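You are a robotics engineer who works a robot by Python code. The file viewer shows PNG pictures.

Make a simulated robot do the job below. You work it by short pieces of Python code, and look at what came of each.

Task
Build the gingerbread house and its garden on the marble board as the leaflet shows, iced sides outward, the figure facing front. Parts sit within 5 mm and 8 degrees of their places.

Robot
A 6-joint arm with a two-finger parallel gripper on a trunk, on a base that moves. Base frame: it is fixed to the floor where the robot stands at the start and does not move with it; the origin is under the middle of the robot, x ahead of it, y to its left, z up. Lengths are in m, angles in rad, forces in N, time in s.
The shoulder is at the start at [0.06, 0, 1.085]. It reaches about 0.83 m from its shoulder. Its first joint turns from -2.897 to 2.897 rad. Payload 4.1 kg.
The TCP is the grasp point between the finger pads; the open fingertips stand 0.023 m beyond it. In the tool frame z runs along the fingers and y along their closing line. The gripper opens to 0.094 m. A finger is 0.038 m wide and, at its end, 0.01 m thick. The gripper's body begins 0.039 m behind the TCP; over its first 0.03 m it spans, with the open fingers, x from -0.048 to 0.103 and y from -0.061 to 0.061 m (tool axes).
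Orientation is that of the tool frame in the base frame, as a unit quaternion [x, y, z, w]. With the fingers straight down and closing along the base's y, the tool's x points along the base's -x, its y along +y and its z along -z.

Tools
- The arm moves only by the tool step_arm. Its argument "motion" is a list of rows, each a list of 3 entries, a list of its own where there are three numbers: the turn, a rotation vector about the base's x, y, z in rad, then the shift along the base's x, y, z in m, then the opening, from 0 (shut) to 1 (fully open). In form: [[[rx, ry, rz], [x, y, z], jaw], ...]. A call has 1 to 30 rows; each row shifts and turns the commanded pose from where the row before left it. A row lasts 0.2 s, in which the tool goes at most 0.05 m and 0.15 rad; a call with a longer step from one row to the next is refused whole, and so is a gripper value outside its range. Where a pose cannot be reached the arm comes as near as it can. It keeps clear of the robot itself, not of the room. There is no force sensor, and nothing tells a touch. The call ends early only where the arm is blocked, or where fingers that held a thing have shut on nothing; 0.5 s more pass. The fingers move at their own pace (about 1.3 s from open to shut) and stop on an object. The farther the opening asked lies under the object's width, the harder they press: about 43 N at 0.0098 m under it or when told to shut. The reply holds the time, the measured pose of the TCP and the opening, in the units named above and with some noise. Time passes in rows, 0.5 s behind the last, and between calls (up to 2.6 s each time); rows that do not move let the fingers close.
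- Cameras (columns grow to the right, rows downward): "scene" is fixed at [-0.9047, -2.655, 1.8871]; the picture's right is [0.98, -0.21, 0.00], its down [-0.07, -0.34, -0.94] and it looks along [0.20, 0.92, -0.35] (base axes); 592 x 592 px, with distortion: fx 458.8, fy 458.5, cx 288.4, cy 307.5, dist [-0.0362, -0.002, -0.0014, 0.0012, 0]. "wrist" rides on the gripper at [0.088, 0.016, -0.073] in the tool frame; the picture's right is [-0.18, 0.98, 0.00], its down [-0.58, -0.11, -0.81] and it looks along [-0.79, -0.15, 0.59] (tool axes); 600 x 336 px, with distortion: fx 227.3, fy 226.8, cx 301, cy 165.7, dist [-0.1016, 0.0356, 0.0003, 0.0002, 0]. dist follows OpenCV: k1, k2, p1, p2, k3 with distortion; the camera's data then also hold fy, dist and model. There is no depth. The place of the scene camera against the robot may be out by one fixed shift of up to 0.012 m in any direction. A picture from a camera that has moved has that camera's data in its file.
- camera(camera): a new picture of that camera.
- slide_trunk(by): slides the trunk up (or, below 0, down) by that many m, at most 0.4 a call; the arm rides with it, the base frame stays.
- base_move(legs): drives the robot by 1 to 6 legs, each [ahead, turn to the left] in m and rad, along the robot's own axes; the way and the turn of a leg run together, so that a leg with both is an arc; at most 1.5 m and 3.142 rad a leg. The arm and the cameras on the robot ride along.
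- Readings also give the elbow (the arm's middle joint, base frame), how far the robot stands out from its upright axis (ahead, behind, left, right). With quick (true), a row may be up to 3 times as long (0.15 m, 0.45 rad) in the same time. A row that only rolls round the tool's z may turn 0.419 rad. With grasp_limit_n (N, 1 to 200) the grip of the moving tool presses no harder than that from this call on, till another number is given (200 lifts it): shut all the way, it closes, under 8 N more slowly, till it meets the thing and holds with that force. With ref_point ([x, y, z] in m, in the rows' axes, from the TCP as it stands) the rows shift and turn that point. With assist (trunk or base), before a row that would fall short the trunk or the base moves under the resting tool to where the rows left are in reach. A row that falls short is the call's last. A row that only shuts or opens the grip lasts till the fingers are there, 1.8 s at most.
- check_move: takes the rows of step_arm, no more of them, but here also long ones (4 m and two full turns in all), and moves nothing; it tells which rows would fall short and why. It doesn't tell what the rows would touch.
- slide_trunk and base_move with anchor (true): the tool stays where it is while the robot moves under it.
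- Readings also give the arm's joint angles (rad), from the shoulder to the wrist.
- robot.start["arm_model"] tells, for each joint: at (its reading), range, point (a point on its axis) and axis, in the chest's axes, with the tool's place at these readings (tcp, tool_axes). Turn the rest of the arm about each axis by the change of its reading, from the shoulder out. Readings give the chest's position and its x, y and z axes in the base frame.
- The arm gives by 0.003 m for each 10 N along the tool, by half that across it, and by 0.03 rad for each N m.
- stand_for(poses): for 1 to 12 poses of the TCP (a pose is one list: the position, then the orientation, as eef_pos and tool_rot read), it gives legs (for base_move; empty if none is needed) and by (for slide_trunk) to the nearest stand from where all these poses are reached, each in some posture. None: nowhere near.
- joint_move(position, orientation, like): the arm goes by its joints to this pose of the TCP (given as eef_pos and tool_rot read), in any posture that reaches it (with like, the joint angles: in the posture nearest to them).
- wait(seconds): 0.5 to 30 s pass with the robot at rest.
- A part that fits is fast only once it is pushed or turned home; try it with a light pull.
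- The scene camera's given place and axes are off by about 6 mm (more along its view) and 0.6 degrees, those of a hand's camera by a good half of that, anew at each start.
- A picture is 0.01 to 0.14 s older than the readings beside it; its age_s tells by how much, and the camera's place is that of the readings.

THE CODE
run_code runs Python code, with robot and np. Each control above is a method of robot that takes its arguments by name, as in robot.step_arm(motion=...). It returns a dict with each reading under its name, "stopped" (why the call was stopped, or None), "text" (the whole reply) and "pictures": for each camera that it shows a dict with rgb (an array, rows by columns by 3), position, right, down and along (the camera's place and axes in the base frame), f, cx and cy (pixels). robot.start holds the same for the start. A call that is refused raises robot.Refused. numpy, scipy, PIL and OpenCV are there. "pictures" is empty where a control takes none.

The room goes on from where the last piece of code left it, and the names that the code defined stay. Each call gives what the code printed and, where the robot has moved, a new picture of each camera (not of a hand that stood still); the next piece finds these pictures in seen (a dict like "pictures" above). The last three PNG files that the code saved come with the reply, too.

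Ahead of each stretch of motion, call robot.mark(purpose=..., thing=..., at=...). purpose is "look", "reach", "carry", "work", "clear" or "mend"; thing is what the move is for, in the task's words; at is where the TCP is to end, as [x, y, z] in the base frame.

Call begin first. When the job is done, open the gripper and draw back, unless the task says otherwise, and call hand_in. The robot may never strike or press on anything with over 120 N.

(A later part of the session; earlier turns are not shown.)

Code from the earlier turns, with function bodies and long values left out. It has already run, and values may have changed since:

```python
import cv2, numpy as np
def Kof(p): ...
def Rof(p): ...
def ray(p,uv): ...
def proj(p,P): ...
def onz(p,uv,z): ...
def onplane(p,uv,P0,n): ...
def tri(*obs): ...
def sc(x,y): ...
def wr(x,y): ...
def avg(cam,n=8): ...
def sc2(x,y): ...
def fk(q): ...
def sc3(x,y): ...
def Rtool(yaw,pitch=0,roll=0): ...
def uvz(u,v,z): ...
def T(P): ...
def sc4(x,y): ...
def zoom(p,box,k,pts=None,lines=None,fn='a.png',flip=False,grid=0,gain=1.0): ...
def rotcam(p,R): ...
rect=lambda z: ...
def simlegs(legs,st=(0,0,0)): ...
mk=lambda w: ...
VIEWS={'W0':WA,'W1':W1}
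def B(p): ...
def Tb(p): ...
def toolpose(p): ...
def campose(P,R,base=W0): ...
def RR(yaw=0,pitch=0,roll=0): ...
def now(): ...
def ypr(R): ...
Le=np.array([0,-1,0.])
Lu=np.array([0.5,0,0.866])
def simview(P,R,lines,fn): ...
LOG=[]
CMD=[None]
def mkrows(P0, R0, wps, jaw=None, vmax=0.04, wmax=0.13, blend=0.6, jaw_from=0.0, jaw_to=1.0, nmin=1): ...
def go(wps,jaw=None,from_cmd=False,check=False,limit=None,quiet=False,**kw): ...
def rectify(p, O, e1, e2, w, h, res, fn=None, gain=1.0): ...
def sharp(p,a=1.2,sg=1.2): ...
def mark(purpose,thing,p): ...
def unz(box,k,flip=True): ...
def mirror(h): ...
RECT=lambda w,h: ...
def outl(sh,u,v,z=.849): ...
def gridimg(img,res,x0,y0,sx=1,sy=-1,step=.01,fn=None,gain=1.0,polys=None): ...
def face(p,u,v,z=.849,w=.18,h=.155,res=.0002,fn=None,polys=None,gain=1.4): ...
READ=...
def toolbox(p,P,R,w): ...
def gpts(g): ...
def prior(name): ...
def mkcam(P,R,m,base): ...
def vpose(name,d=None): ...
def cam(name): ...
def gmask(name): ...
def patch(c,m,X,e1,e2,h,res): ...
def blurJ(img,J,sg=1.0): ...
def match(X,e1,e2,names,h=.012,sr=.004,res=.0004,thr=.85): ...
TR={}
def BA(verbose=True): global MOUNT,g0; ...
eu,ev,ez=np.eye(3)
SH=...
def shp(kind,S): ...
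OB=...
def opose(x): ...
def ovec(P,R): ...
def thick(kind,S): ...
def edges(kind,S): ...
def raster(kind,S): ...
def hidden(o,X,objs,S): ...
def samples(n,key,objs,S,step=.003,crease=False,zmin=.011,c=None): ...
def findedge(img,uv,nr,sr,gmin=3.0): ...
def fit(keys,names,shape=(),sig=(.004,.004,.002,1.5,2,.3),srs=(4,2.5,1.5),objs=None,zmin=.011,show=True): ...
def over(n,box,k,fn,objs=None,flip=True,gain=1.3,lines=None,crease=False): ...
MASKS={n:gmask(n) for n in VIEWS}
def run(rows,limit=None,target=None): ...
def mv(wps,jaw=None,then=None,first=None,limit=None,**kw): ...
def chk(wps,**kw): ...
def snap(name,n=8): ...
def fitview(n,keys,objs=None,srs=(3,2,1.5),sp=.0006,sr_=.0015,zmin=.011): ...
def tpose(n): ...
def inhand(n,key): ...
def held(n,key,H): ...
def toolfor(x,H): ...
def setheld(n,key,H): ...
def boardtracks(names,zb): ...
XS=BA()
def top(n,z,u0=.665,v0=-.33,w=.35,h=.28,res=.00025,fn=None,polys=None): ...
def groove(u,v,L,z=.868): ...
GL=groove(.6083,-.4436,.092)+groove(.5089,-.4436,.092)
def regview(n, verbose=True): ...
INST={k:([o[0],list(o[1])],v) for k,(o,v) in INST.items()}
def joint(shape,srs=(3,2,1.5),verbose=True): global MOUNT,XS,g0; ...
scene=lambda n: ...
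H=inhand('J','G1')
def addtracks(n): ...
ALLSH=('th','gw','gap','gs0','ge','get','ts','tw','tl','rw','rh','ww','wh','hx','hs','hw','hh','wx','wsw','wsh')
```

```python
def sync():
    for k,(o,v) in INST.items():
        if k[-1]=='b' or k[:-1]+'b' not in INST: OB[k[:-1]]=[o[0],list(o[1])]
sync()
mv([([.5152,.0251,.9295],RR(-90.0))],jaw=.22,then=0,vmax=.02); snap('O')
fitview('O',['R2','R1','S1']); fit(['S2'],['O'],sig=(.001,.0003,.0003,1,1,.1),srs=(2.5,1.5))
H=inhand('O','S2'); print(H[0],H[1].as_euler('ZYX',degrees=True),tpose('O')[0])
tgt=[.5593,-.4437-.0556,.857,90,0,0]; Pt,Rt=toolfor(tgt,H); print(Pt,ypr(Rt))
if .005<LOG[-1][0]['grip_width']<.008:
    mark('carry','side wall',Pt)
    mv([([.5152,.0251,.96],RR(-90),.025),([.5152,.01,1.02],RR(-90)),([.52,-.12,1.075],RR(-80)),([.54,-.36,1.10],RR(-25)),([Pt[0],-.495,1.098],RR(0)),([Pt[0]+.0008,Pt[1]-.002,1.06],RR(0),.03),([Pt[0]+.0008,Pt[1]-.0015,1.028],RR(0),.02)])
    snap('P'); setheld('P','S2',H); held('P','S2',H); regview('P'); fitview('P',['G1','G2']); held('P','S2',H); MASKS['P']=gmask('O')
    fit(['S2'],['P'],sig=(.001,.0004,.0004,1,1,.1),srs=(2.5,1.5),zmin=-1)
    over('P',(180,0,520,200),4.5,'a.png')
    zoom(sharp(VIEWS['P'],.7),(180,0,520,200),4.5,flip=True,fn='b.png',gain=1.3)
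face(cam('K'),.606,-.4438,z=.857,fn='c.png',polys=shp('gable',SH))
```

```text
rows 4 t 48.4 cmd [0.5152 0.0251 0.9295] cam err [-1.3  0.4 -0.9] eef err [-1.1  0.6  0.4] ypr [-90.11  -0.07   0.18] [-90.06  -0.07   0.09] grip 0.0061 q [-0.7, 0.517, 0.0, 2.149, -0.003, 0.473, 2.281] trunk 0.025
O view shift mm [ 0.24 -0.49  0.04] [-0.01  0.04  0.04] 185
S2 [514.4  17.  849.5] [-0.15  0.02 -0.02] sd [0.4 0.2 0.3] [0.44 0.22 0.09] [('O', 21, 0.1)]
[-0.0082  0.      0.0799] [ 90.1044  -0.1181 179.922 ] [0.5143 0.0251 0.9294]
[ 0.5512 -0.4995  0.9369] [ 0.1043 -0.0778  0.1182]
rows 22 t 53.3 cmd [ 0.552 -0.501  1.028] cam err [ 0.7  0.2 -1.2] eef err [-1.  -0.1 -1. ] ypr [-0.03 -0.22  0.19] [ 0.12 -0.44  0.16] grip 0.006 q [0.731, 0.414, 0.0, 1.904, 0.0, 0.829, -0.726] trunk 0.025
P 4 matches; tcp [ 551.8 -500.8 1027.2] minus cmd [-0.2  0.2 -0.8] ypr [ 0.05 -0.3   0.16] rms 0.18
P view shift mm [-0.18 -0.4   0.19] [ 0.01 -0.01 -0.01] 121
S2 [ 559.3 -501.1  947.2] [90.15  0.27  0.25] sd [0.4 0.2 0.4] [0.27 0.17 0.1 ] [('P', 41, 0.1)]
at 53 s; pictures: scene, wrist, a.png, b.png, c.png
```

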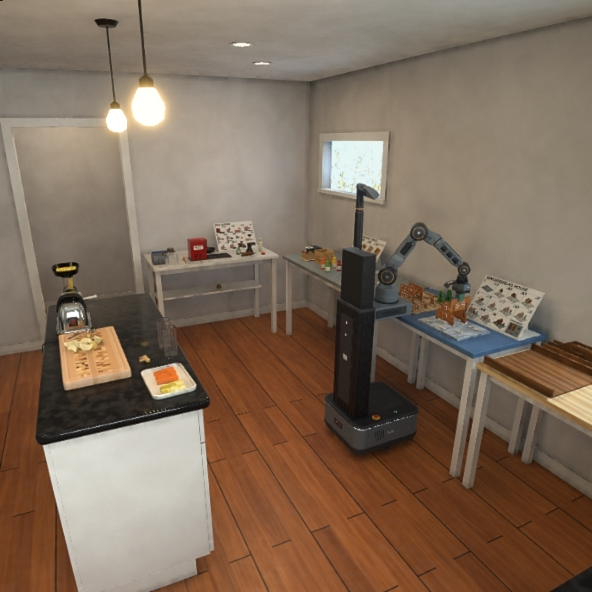

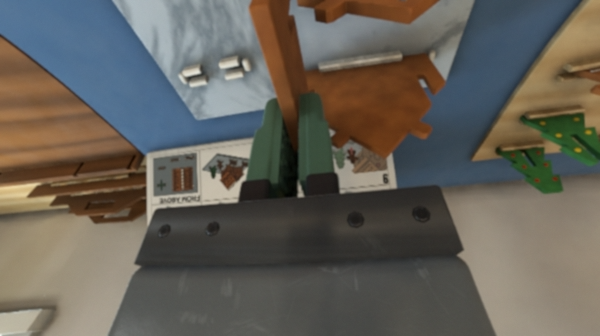

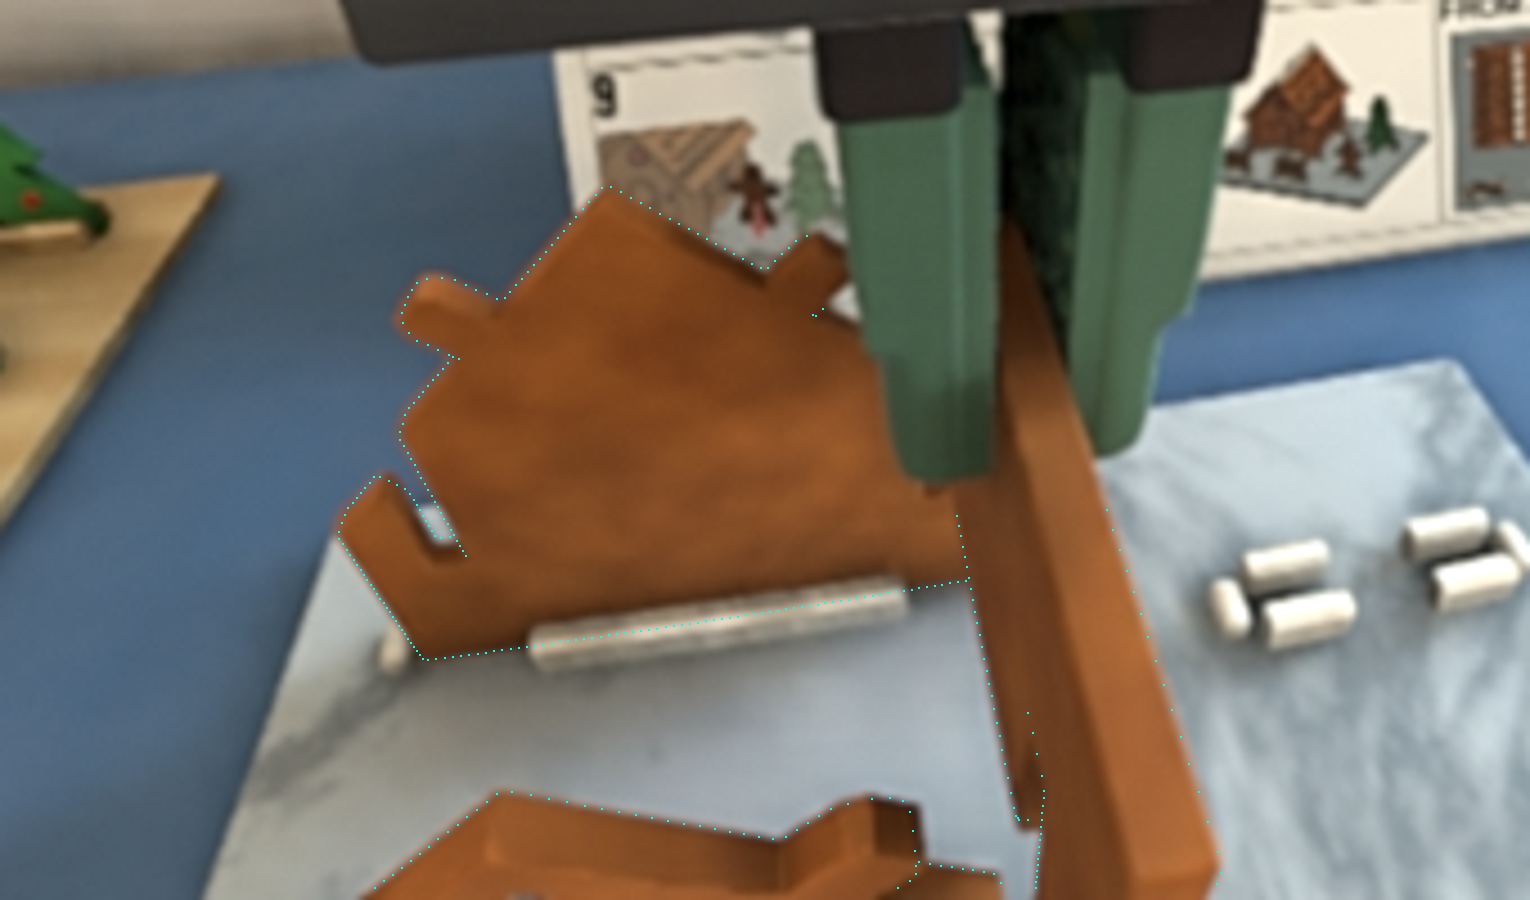

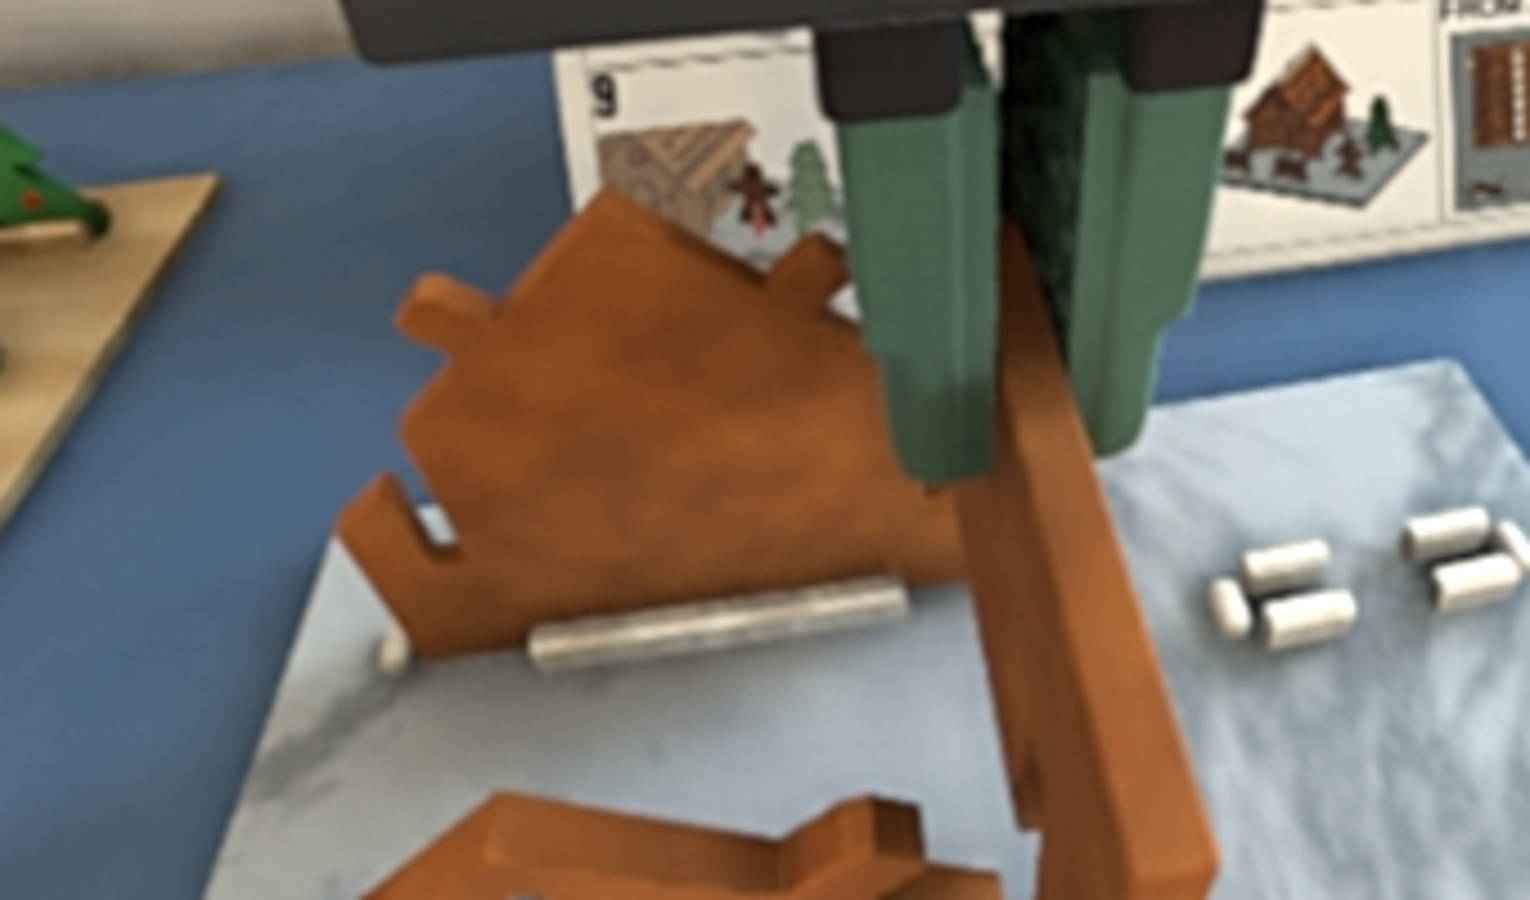

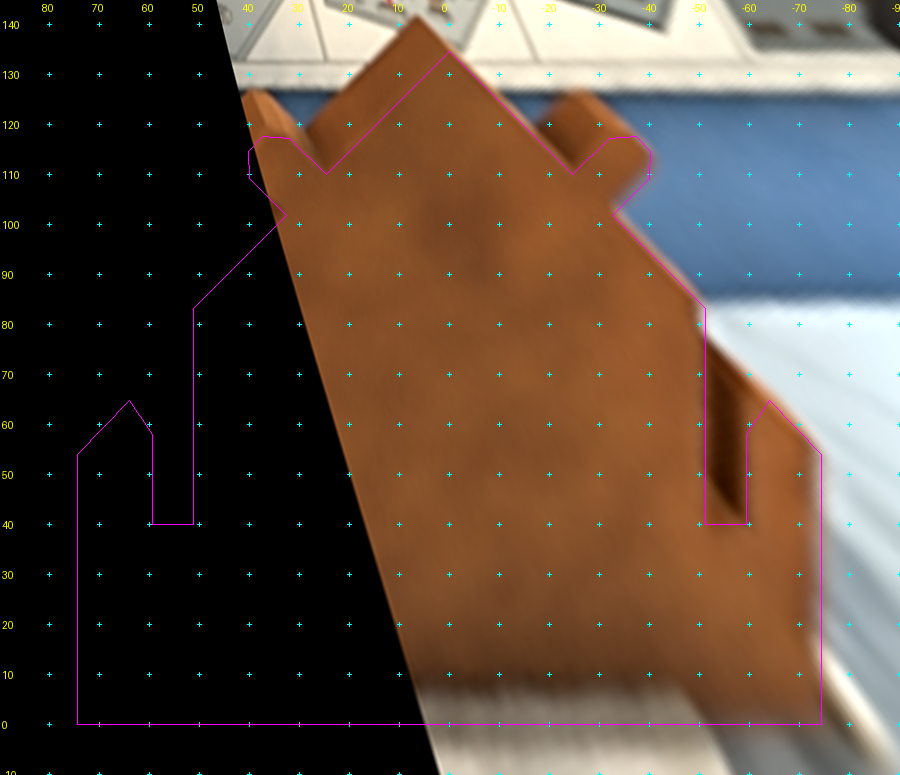

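```python
def look(n,key,H,others,sig=(.001,.001,.002,1,1,.4),reg=True):
    snap(n); setheld(n,key,H); held(n,key,H)
    if reg: regview(n); held(n,key,H)
    if others: fitview(n,others)
    held(n,key,H); m=MASKS[n]; hh=READ[n].pop('held'); MASKS[n]=gmask(n); fit([key],[n],sig=sig,srs=(3,1.5),zmin=.011); READ[n]['held']=hh; MASKS[n]=m
    H_=inhand(n,key); P,R=vpose(n)
    print('   tcp',np.round(Tb(P)*1e3,1),'-cmd',np.round(Tb(P-CMD[0][0])*1e3,1),'ypr',np.round(ypr(R),2),'slip mm',np.round((H_[0]-H[0])*1e3,1),np.round(np.degrees((H_[1]*H[1].inv()).as_rotvec()),2))
    return Tb(P-CMD[0][0])
Rw=RR(-.05,.2,-.1)
mv([([.5518,-.4989,1.0],Rw,.02),([.5518,-.4989,.971],Rw,.009)]); e=look('Q','S2',H,['G1','G2'])
if e[2]<.001:
    mv([([.5518-(e[0]+.0004),-.4989-e[1],.9358],Rw,.008)]); e=look('R','S2',H,['G1','G2'])
    over('R',(150,0,600,220),3.4,'b.png')
over('Q',(150,0,600,220),3.4,'a.png')
```

```text
rows 6 t 55.0 cmd [ 0.5518 -0.4989  0.971 ] cam err [ 1.   1.4 -0.8] eef err [ 0.3  0.1 -0.3] ypr [-0.02  0.19 -0.09] [ 0.    0.33 -0.15] grip 0.006 q [0.726, 0.524, 0.0, 1.941, 0.003, 0.674, -0.723] trunk 0.025
Q 8 matches; tcp [ 552.  -497.7  970.5] minus cmd [ 0.2  1.2 -0.5] ypr [-0.    0.26 -0.12] rms 0.24
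Q view shift mm [-0.18 -0.1  -0.6 ] [-0.02  0.01  0.01] 50
S2 [ 561.1 -498.8  889.9] [89.88  0.53 -0.26] sd [0.6 0.4 1.6] [0.47 0.38 0.35] [('Q', 21, 0.12)]
   tcp [ 552.2 -498.3  969.9] -cmd [ 0.4  0.6 -1.1] ypr [-0.    0.25 -0.14] slip mm [-0.3 -0.3  0.2] [0.26 0.07 0.02]
rows 6 t 56.4 cmd [ 0.551  -0.4995  0.9358] cam err [0.  0.6 2.2] eef err [-1.3  0.3  0.4] ypr [-0.01  0.21 -0.06] [ 0.    0.22 -0.14] grip 0.006 q [0.73, 0.602, 0.0, 1.939, 0.002, 0.595, -0.724] trunk 0.025
R 7 matches; tcp [ 550.8 -498.8  937.5] minus cmd [-0.2  0.7  1.7] ypr [ 0.01  0.27 -0.13] rms 0.3
R view shift mm [ 0.43 -0.68 -0.32] [-0.    0.   -0.01] 57
S2 [ 559.6 -499.7  856.9] [90.27  0.37 -0.24] sd [0.6 0.4 1.7] [0.47 0.39 0.34] [('R', 19, 0.14)]
   tcp [ 550.7 -499.7  936.7] -cmd [-0.3 -0.3  0.9] ypr [-0.02  0.21 -0.1 ] slip mm [-0.4  0.1 -0.1] [ 0.15  0.05 -0.39]
at 56 s; pictures: scene, wrist, b.png, a.png
```

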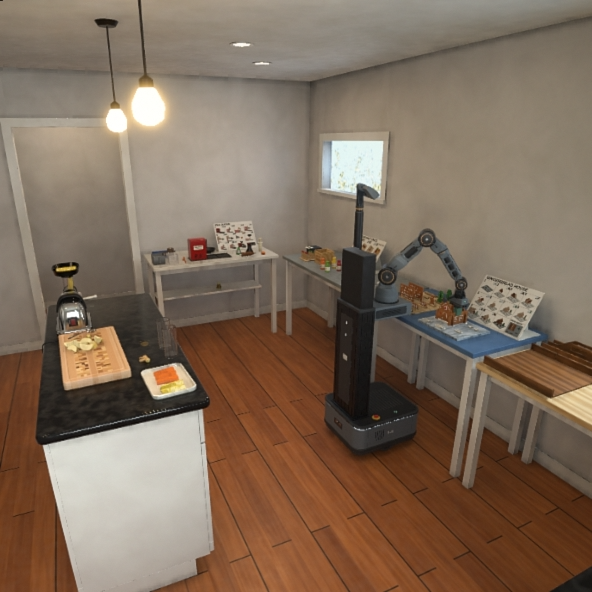

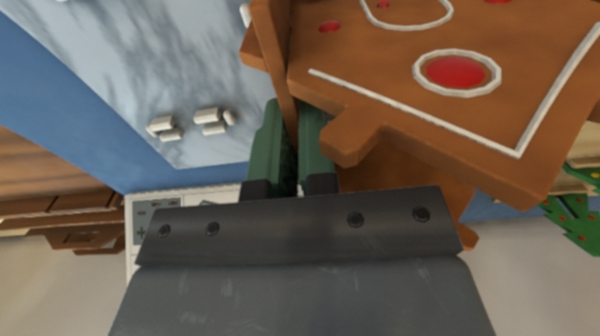

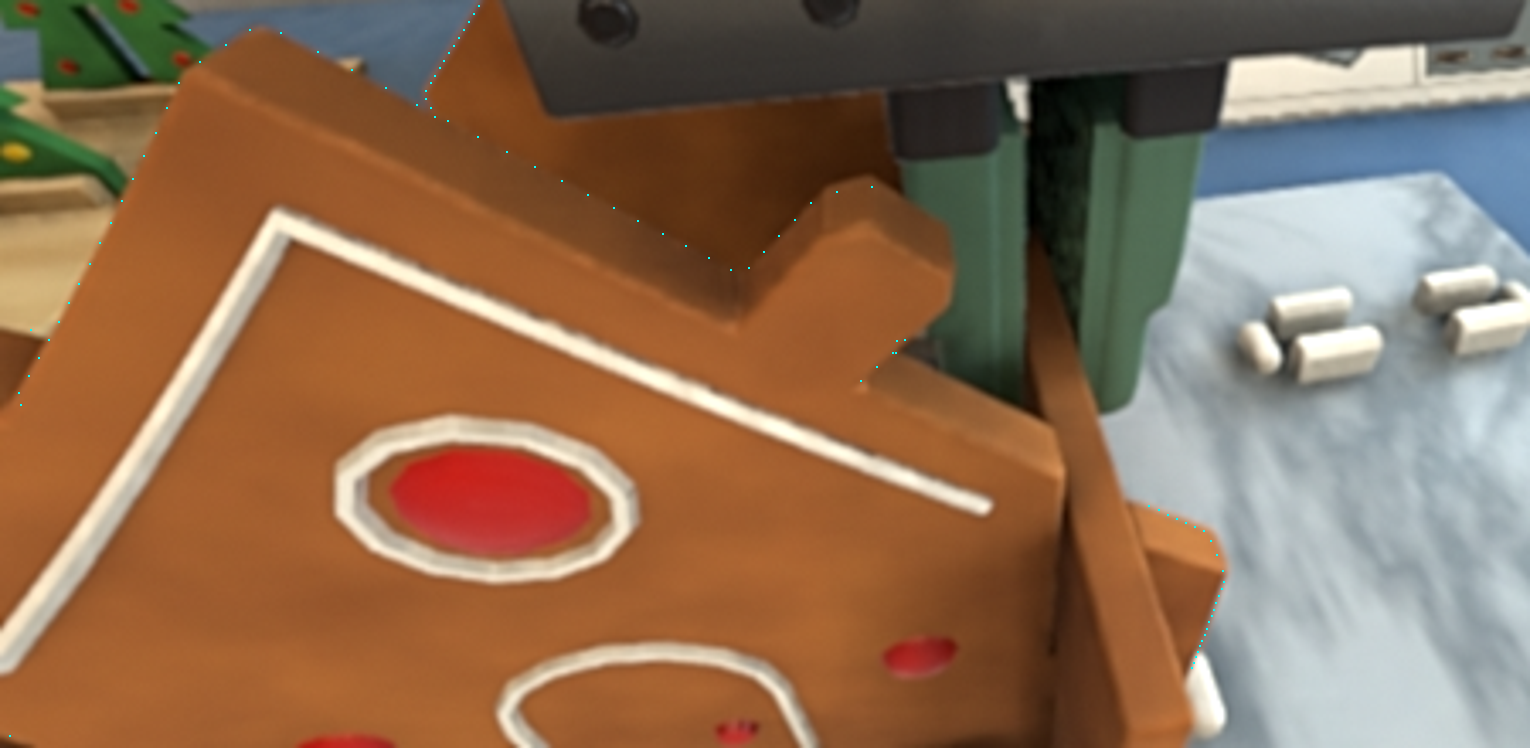

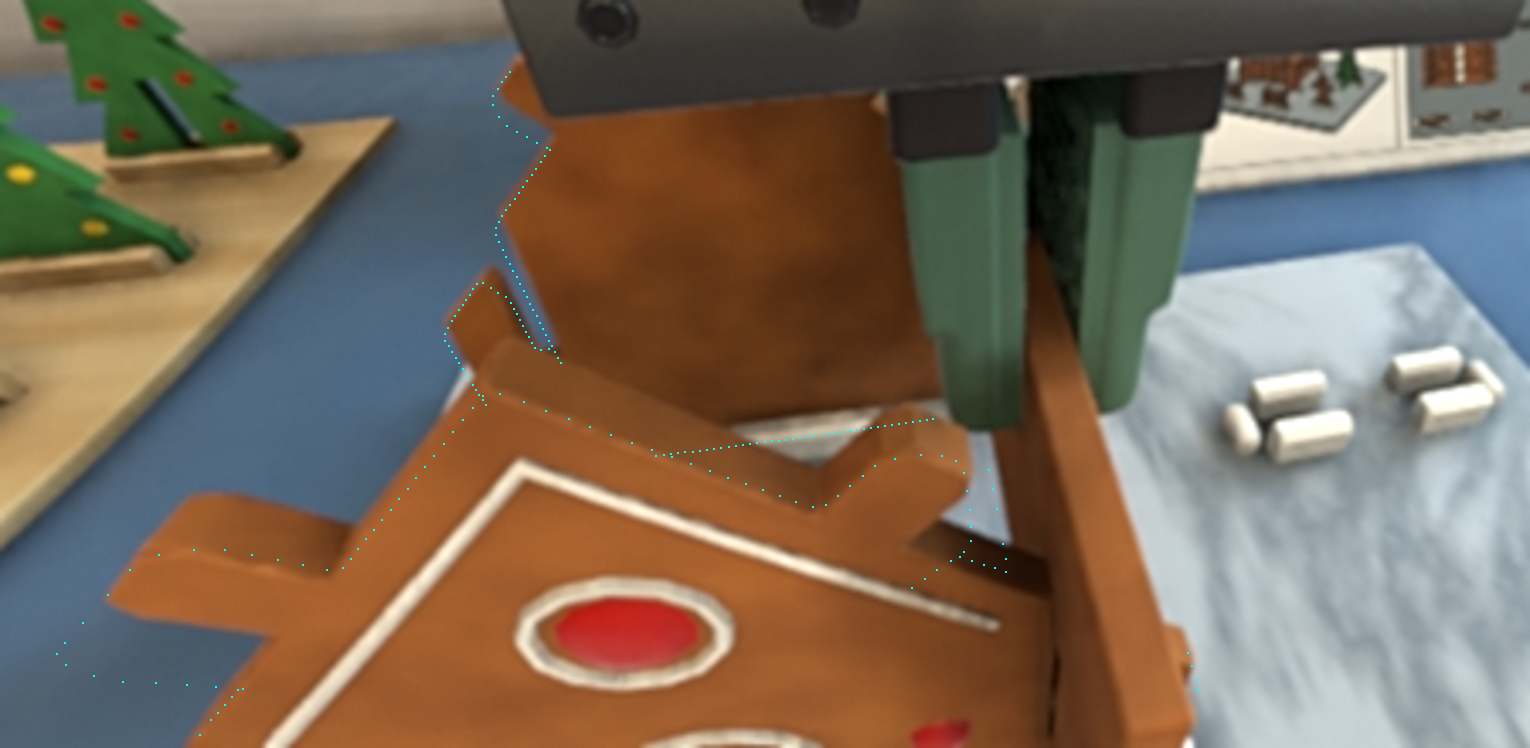

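```python
mark('clear','side wall',[.549,-.492,1.03])
mv([([.551,-.4995,1.0],RR(0),.03),([.549,-.492,1.032],RR(3))],first=.22,jaw=.42)
OB['S2'][1]=[.5593,-.4995,.857,90,0,0]; snap('S')
mark('reach','side wall',[.441,.0088,.9295])
mv([([.53,-.37,1.04],RR(28)),([.45,-.035,.99],RR(88)),([.4425,.0088,.968],RR(90))]); snap('T')
INST['S2b']=(['wall',list(OB['S2'][1])],['S'])
for k in('G1b','G2b'): INST[k][1].append('P')
for k in('R2r','R1r','S1r'): INST[k][1].extend(['O','T'])
setheld('O','S2',H); addtracks('P'); addtracks('S')
joint(ALLSH+('gs1','gsb'),verbose=False); sync()
fit(['G1','G2'],['S'],sig=(.001,.001,.0003,1,3,.1))
print(Tb(vpose('T')[0]-CMD[0][0])*1e3)
over('S',(180,0,520,200),4.5,'a.png'); over('T',(0,0,600,200),2.6,'b.png')
```

```text
rows 6 t 58.7 cmd [ 0.549 -0.492  1.032] cam err [-0.1  0.2 -0.5] eef err [ 0.   1.2 -0.6] ypr [3.05 0.08 0.12] [3.11 0.02 0.11] grip 0.0393 q [0.719, 0.382, 0.0, 1.939, 0.003, 0.822, -0.768] trunk 0.025
rows 15 t 62.2 cmd [0.4425 0.0088 0.968 ] cam err [-0.4  0.7 -1.3] eef err [-1.1 -0.2 -2. ] ypr [90.04  0.04  0.22] [90.1   0.12  0.39] grip 0.0393 q [-0.803, 0.283, 0.0, 2.377, 0.007, 0.485, -0.77] trunk 0.025
mount mm [-0.2776  1.6315 -0.2685] +- [0.1841 0.128  0.519 ] deg [ 0.2085 -0.0571 -0.1276] +- [0.0253 0.0379 0.0417] zboard,zrack [0.8569 0.8493]
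{'th': (6.5, 0.1), 'gw': (74.3, 0.3), 'gap': (135.0, 0.4), 'gs0': (51.2, 0.2), 'ge': (54.4, 0.7), 'get': (64.2, 0.6), 'ts': (40.5, 0.1), 'tw': (11.3, 0.2), 'tl': (10.6, 0.2), 'rw': (74.9, 0.1), 'rh': (99.0, 0.6), 'ww': (74.4, 0.2), 'wh': (75.6, 0.6), 'hx': (50.1, 0.1), 'hs': (40.9, 0.2), 'hw': (4.8, 0.1), 'hh': (7.0, 0.1), 'wx': (49.6, 0.2), 'wsw': (4.4, 0.1), 'wsh': (40.0, 0.7), 'gs1': (59.7, 0.4), 'gsb': (37.9, 1.4)}
G2r [810.3  17.  849.2] [-0.08 -0.09 -0.01]
G1r [736.1  16.5 849.4] [-0.17 -0.04 -0.06]
R2r [661.8  16.6 849.3] [-0.06 -0.01 -0.01]
R1r [587.6  16.9 849.4] [-0.1   0.02  0.06]
S2r [513.6  17.  849. ] [-0.07  0.15 -0.04]
S1r [439.5  17.1 849.6] [ 0.25  1.06 -0.1 ]
G2b [ 609.1 -443.5  857. ] [180.1   -0.18  -0.04]
G1b [ 509.7 -443.3  856.8] [-0.24 -0.12 -0.01]
S2b [ 559.2 -499.2  856.9] [89.57 -0.06  0.  ]
G1 [ 509.8 -443.5  856.9] [ 0.35 -0.34 -0.01] sd [0.5 0.2 0.3] [0.2  0.26 0.1 ] [('S', 49, 0.18)]
G2 [ 608.9 -443.   857.2] [180.33  -0.26  -0.05] sd [0.5 0.1 0.2] [0.25 0.33 0.09] [('S', 115, 0.25)]
[-0.1077 -0.2006 -1.4044]
at 62 s; pictures: scene, wrist, a.png, b.png
```

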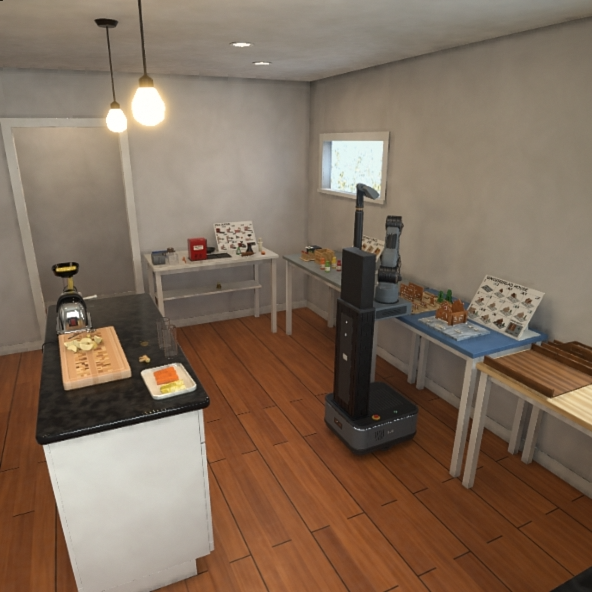

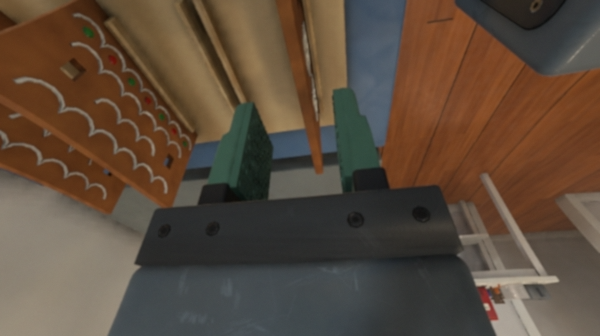

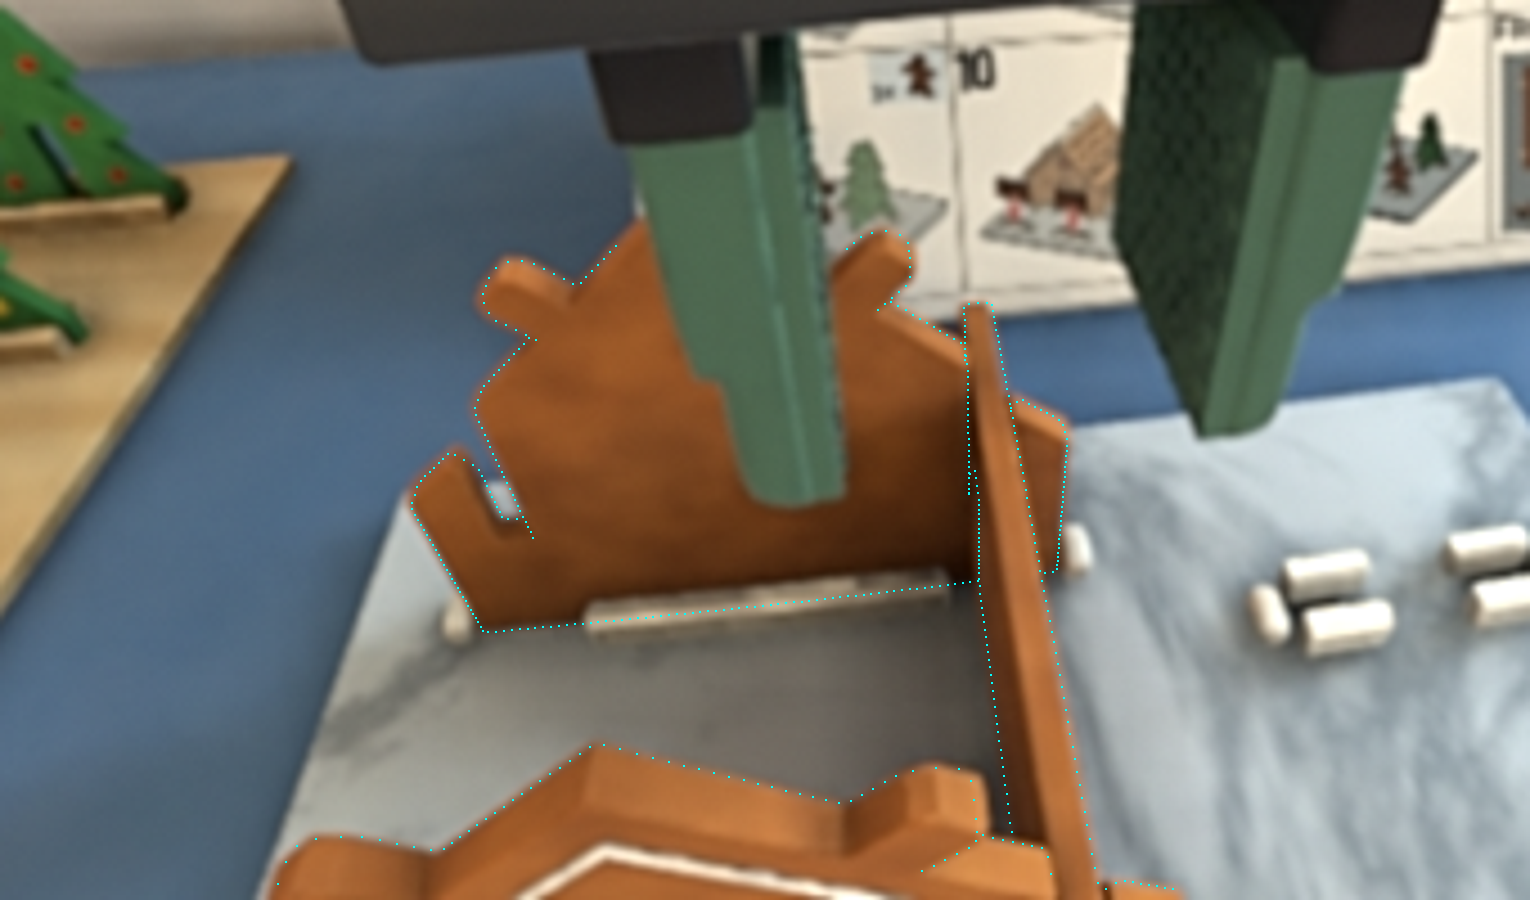

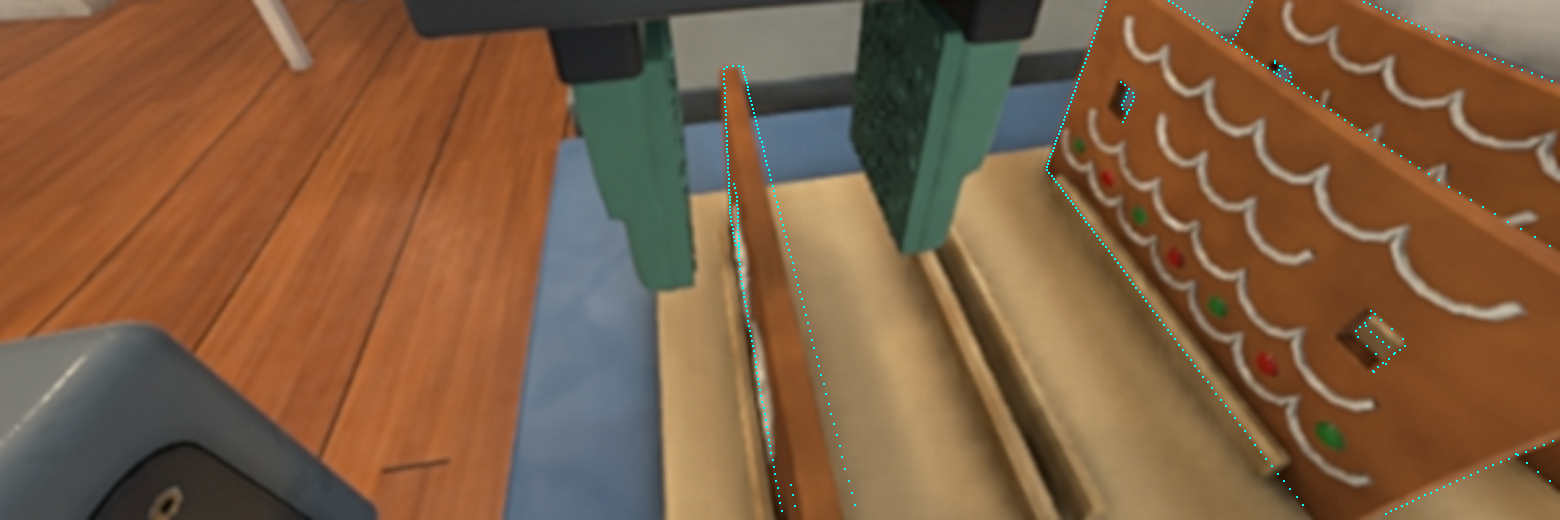

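```python
OB['S1'][1]=[.4396,.017,.8493,-.1,0,0]; fitview('T',['R1','R2']); fit(['S1'],['W0','I','J','N','O','T'],sig=(.0005,.001,.0003,.3,.3,.1),srs=(1.2,1.))
INST['S1r'][0][1]=list(OB['S1'][1]); over('T',(200,0,450,200),4,'c.png')
mv([([.4404,.0092,.9305],RR(89.85,-.05,-.25))],jaw=.22,then=0,vmax=.02); snap('U')
fitview('U',['R2','R1']); fit(['S1'],['U'],sig=(.001,.0003,.0003,1,1,.1),srs=(2,1.2))
H=inhand('U','S1'); print(H[0],H[1].as_euler('ZYX',degrees=True),tpose('U')[0])
tgt=[.5592,-.4433+.0554,.857,-90,0,0]; Pt,Rt=toolfor(tgt,H); print(Pt,ypr(Rt))
if .005<LOG[-1][0]['grip_width']<.008:
    mark('carry','side wall',Pt)
    mv([([.4404,.0092,.96],RR(90),.025),([.444,-.005,1.015],RR(90)),([.48,-.13,1.055],RR(62)),([.545,-.33,1.06],RR(3)),([Pt[0],Pt[1]+.006,1.048],RR(0),.03),([Pt[0],Pt[1]+.0015,1.028],RR(0),.02)])
    e=look('V','S1',H,['G1','G2','S2'],sig=(.001,.0004,.0004,1,1,.1))
    over('V',(100,0,440,200),4.5,'a.png')
```

```text
T view shift mm [ 0.7  -0.51  0.39] [-0.04 -0.02 -0.01] 143
S1 [439.6  16.8 848.7] [-0.05 -0.14 -0.12] sd [0.2 0.1 0.1] [0.06 0.14 0.07] [('W0', 49, 0.38), ('I', 54, 0.28), ('J', 34, 0.29), ('N', 43, 0.26), ('O', 76, 0.27), ('T', 71, 0.14)]
rows 4 t 64.5 cmd [0.4404 0.0092 0.9305] cam err [-0.3  0.6 -1.8] eef err [-0.5  0.9 -1.5] ypr [89.93 -0.19  0.06] [90.1  -0.16  0.02] grip 0.0062 q [-0.817, 0.405, 0.0, 2.375, -0.007, 0.365, -0.742] trunk 0.025
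U view shift mm [-0.32 -0.21 -0.04] [ 0.02 -0.01  0.  ] 93
S1 [439.6  16.8 848.7] [-0.03  0.   -0.11] sd [0.4 0.3 0.3] [0.4  0.23 0.1 ] [('U', 21, 0.1)]
[-0.0073  0.      0.0801] [ -89.9534    0.0299 -179.9518] [0.4397 0.0097 0.9288]
[ 0.552  -0.388   0.9371] [ 0.0466 -0.0482  0.03  ]
rows 19 t 68.7 cmd [ 0.552  -0.3865  1.028 ] cam err [-0.1  0.5 -1.3] eef err [-1.8  0.  -1.9] ypr [ 0.12 -0.26  0.07] [ 0.23 -0.22  0.14] grip 0.0061 q [0.492, 0.248, 0.0, 2.159, 0.0, 0.74, -0.489] trunk 0.025
V 10 matches; tcp [ 551.4 -386.3 1026.6] minus cmd [-0.6  0.2 -1.4] ypr [ 0.2  -0.21  0.07] rms 0.19
V view shift mm [ 0.21 -0.29  0.34] [-0.08 -0.09  0.03] 157
S1 [ 557.9 -386.6  946.6] [-89.74  -0.02  -0.1 ] sd [0.7 0.3 0.4] [0.42 0.32 0.1 ] [('V', 21, 0.15)]
   tcp [ 551.1 -386.5 1026.7] -cmd [-0.9 -0.1 -1.3] ypr [ 0.2  -0.15  0.02] slip mm [ 0.3 -0.1 -0. ] [ 0.01  0.   -0.11]
at 69 s; pictures: scene, wrist, c.png, a.png
```

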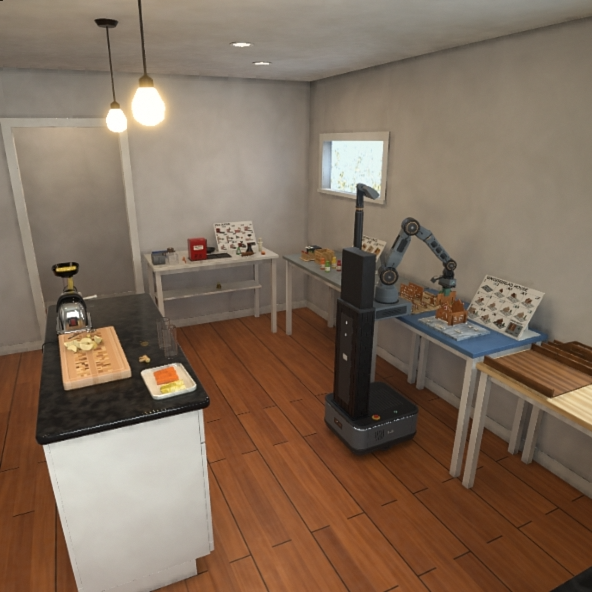

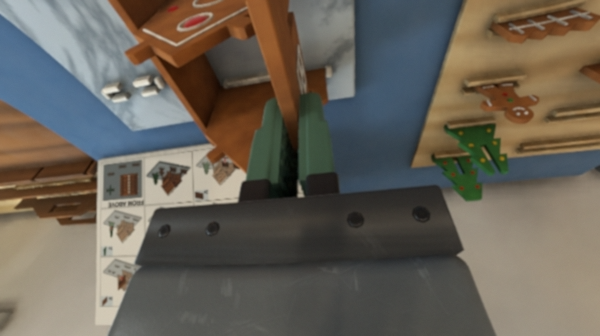

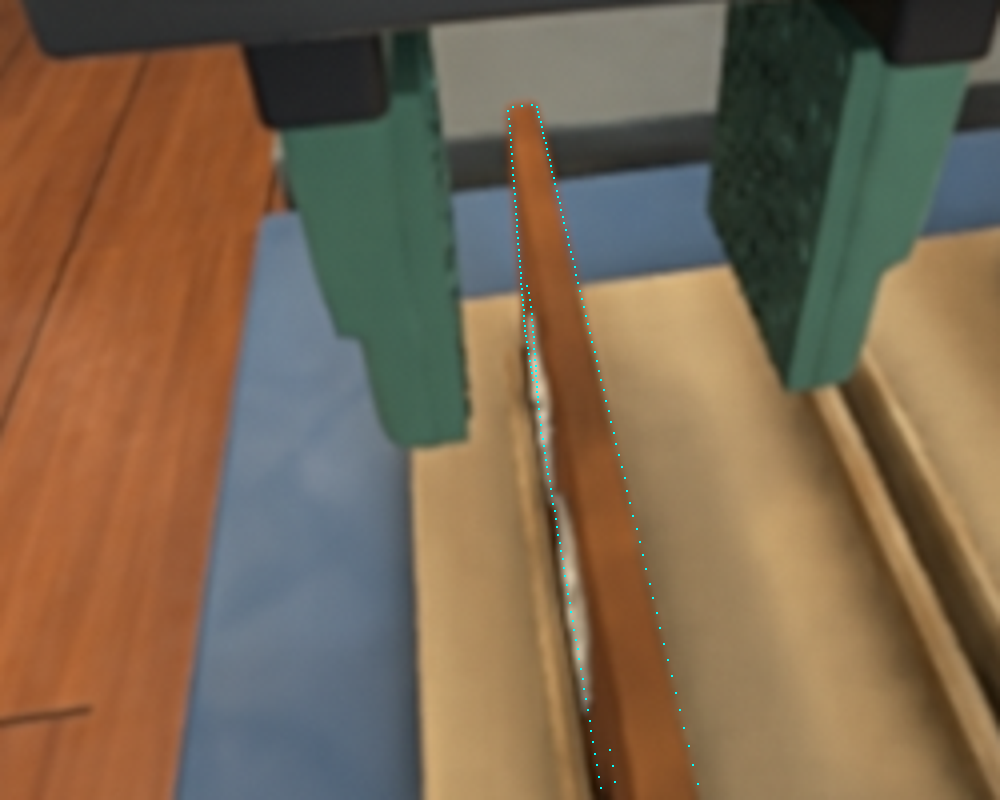

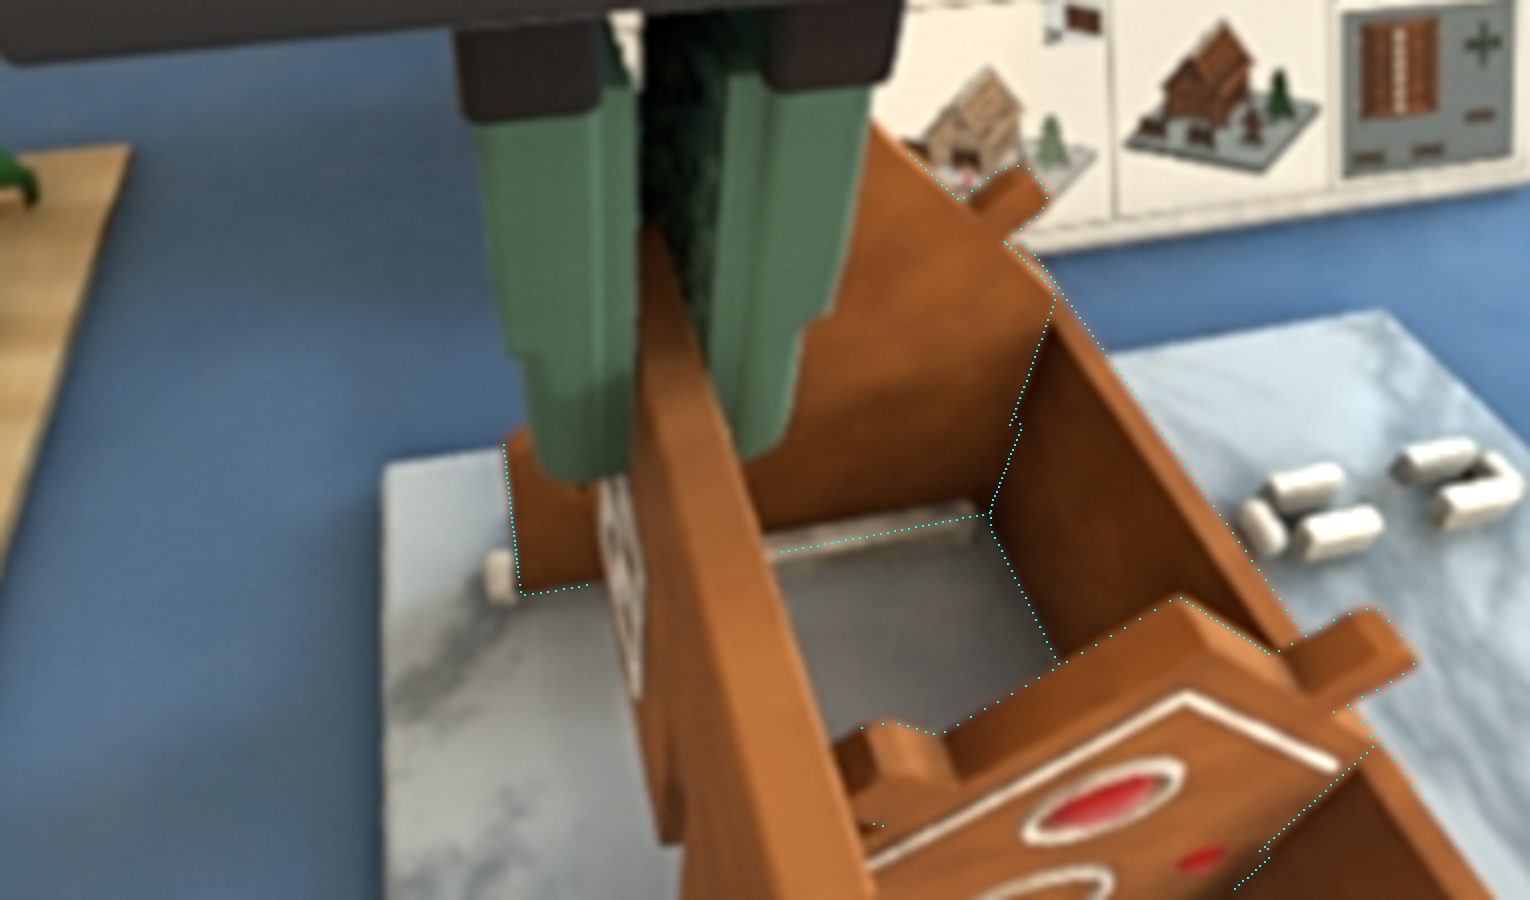

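```python
Rw=RR(-.15,0,0)
mv([([.5523,-.3881,1.0],Rw,.02),([.5523,-.3881,.972],Rw,.009)]); e=look('X','S1',H,['G1','G2','S2'])
over('X',(0,0,450,220),3.4,'a.png')
if e[2]<.0005:
    mv([([.5519-e[0],-.3880-e[1],.9362],Rw,.008)]); e=look('Y','S1',H,['G1','G2','S2'])
    over('Y',(0,0,450,220),3.4,'b.png')
```

```text
rows 6 t 70.2 cmd [ 0.5523 -0.3881  0.972 ] cam err [-0.5  0.5 -0.1] eef err [-0.1  0.5 -1. ] ypr [ 0.11 -0.13 -0.  ] [ 0.23 -0.22  0.14] grip 0.0061 q [0.496, 0.386, 0.0, 2.18, -0.002, 0.579, -0.49] trunk 0.025
X 4 matches; tcp [ 551.9 -387.6  971.6] minus cmd [-0.4  0.5 -0.4] ypr [ 0.17 -0.18  0.05] rms 0.23
X view shift mm [-0.49  0.11  0.1 ] [-0.08  0.02 -0.01] 148
S1 [ 558.5 -387.5  891.6] [-89.95   0.06  -0.16] sd [0.8 0.5 1.6] [0.42 0.47 0.38] [('X', 22, 0.07)]
   tcp [ 551.6 -387.5  971.5] -cmd [-0.7  0.6 -0.5] ypr [ 0.16 -0.2  -0.01] slip mm [ 0.1 -0.1 -0.2] [-0.1   0.01  0.07]
rows 6 t 71.8 cmd [ 0.5526 -0.3886  0.9362] cam err [-0.8  0.4  0.8] eef err [-0.7  0.2  0. ] ypr [ 0.09 -0.25  0.06] [ 0.23 -0.23  0.03] grip 0.0061 q [0.496, 0.485, 0.0, 2.173, -0.003, 0.487, -0.49] trunk 0.025
Y few matches 0
Y view shift mm [ 0.4  -0.55 -0.55] [ 0.02 -0.01  0.03] 127
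S1 [ 559.2 -388.9  855.6] [-89.71  -0.1   -0.16] sd [0.7 0.5 1.6] [0.5  0.47 0.38] [('Y', 22, 0.13)]
   tcp [ 552.3 -388.9  936. ] -cmd [-0.3 -0.3 -0.2] ypr [ 0.19 -0.23  0.07] slip mm [ 0.1 -0.2  0.3] [ 0.14 -0.02 -0.14]
at 72 s; pictures: scene, wrist, a.png, b.png
```

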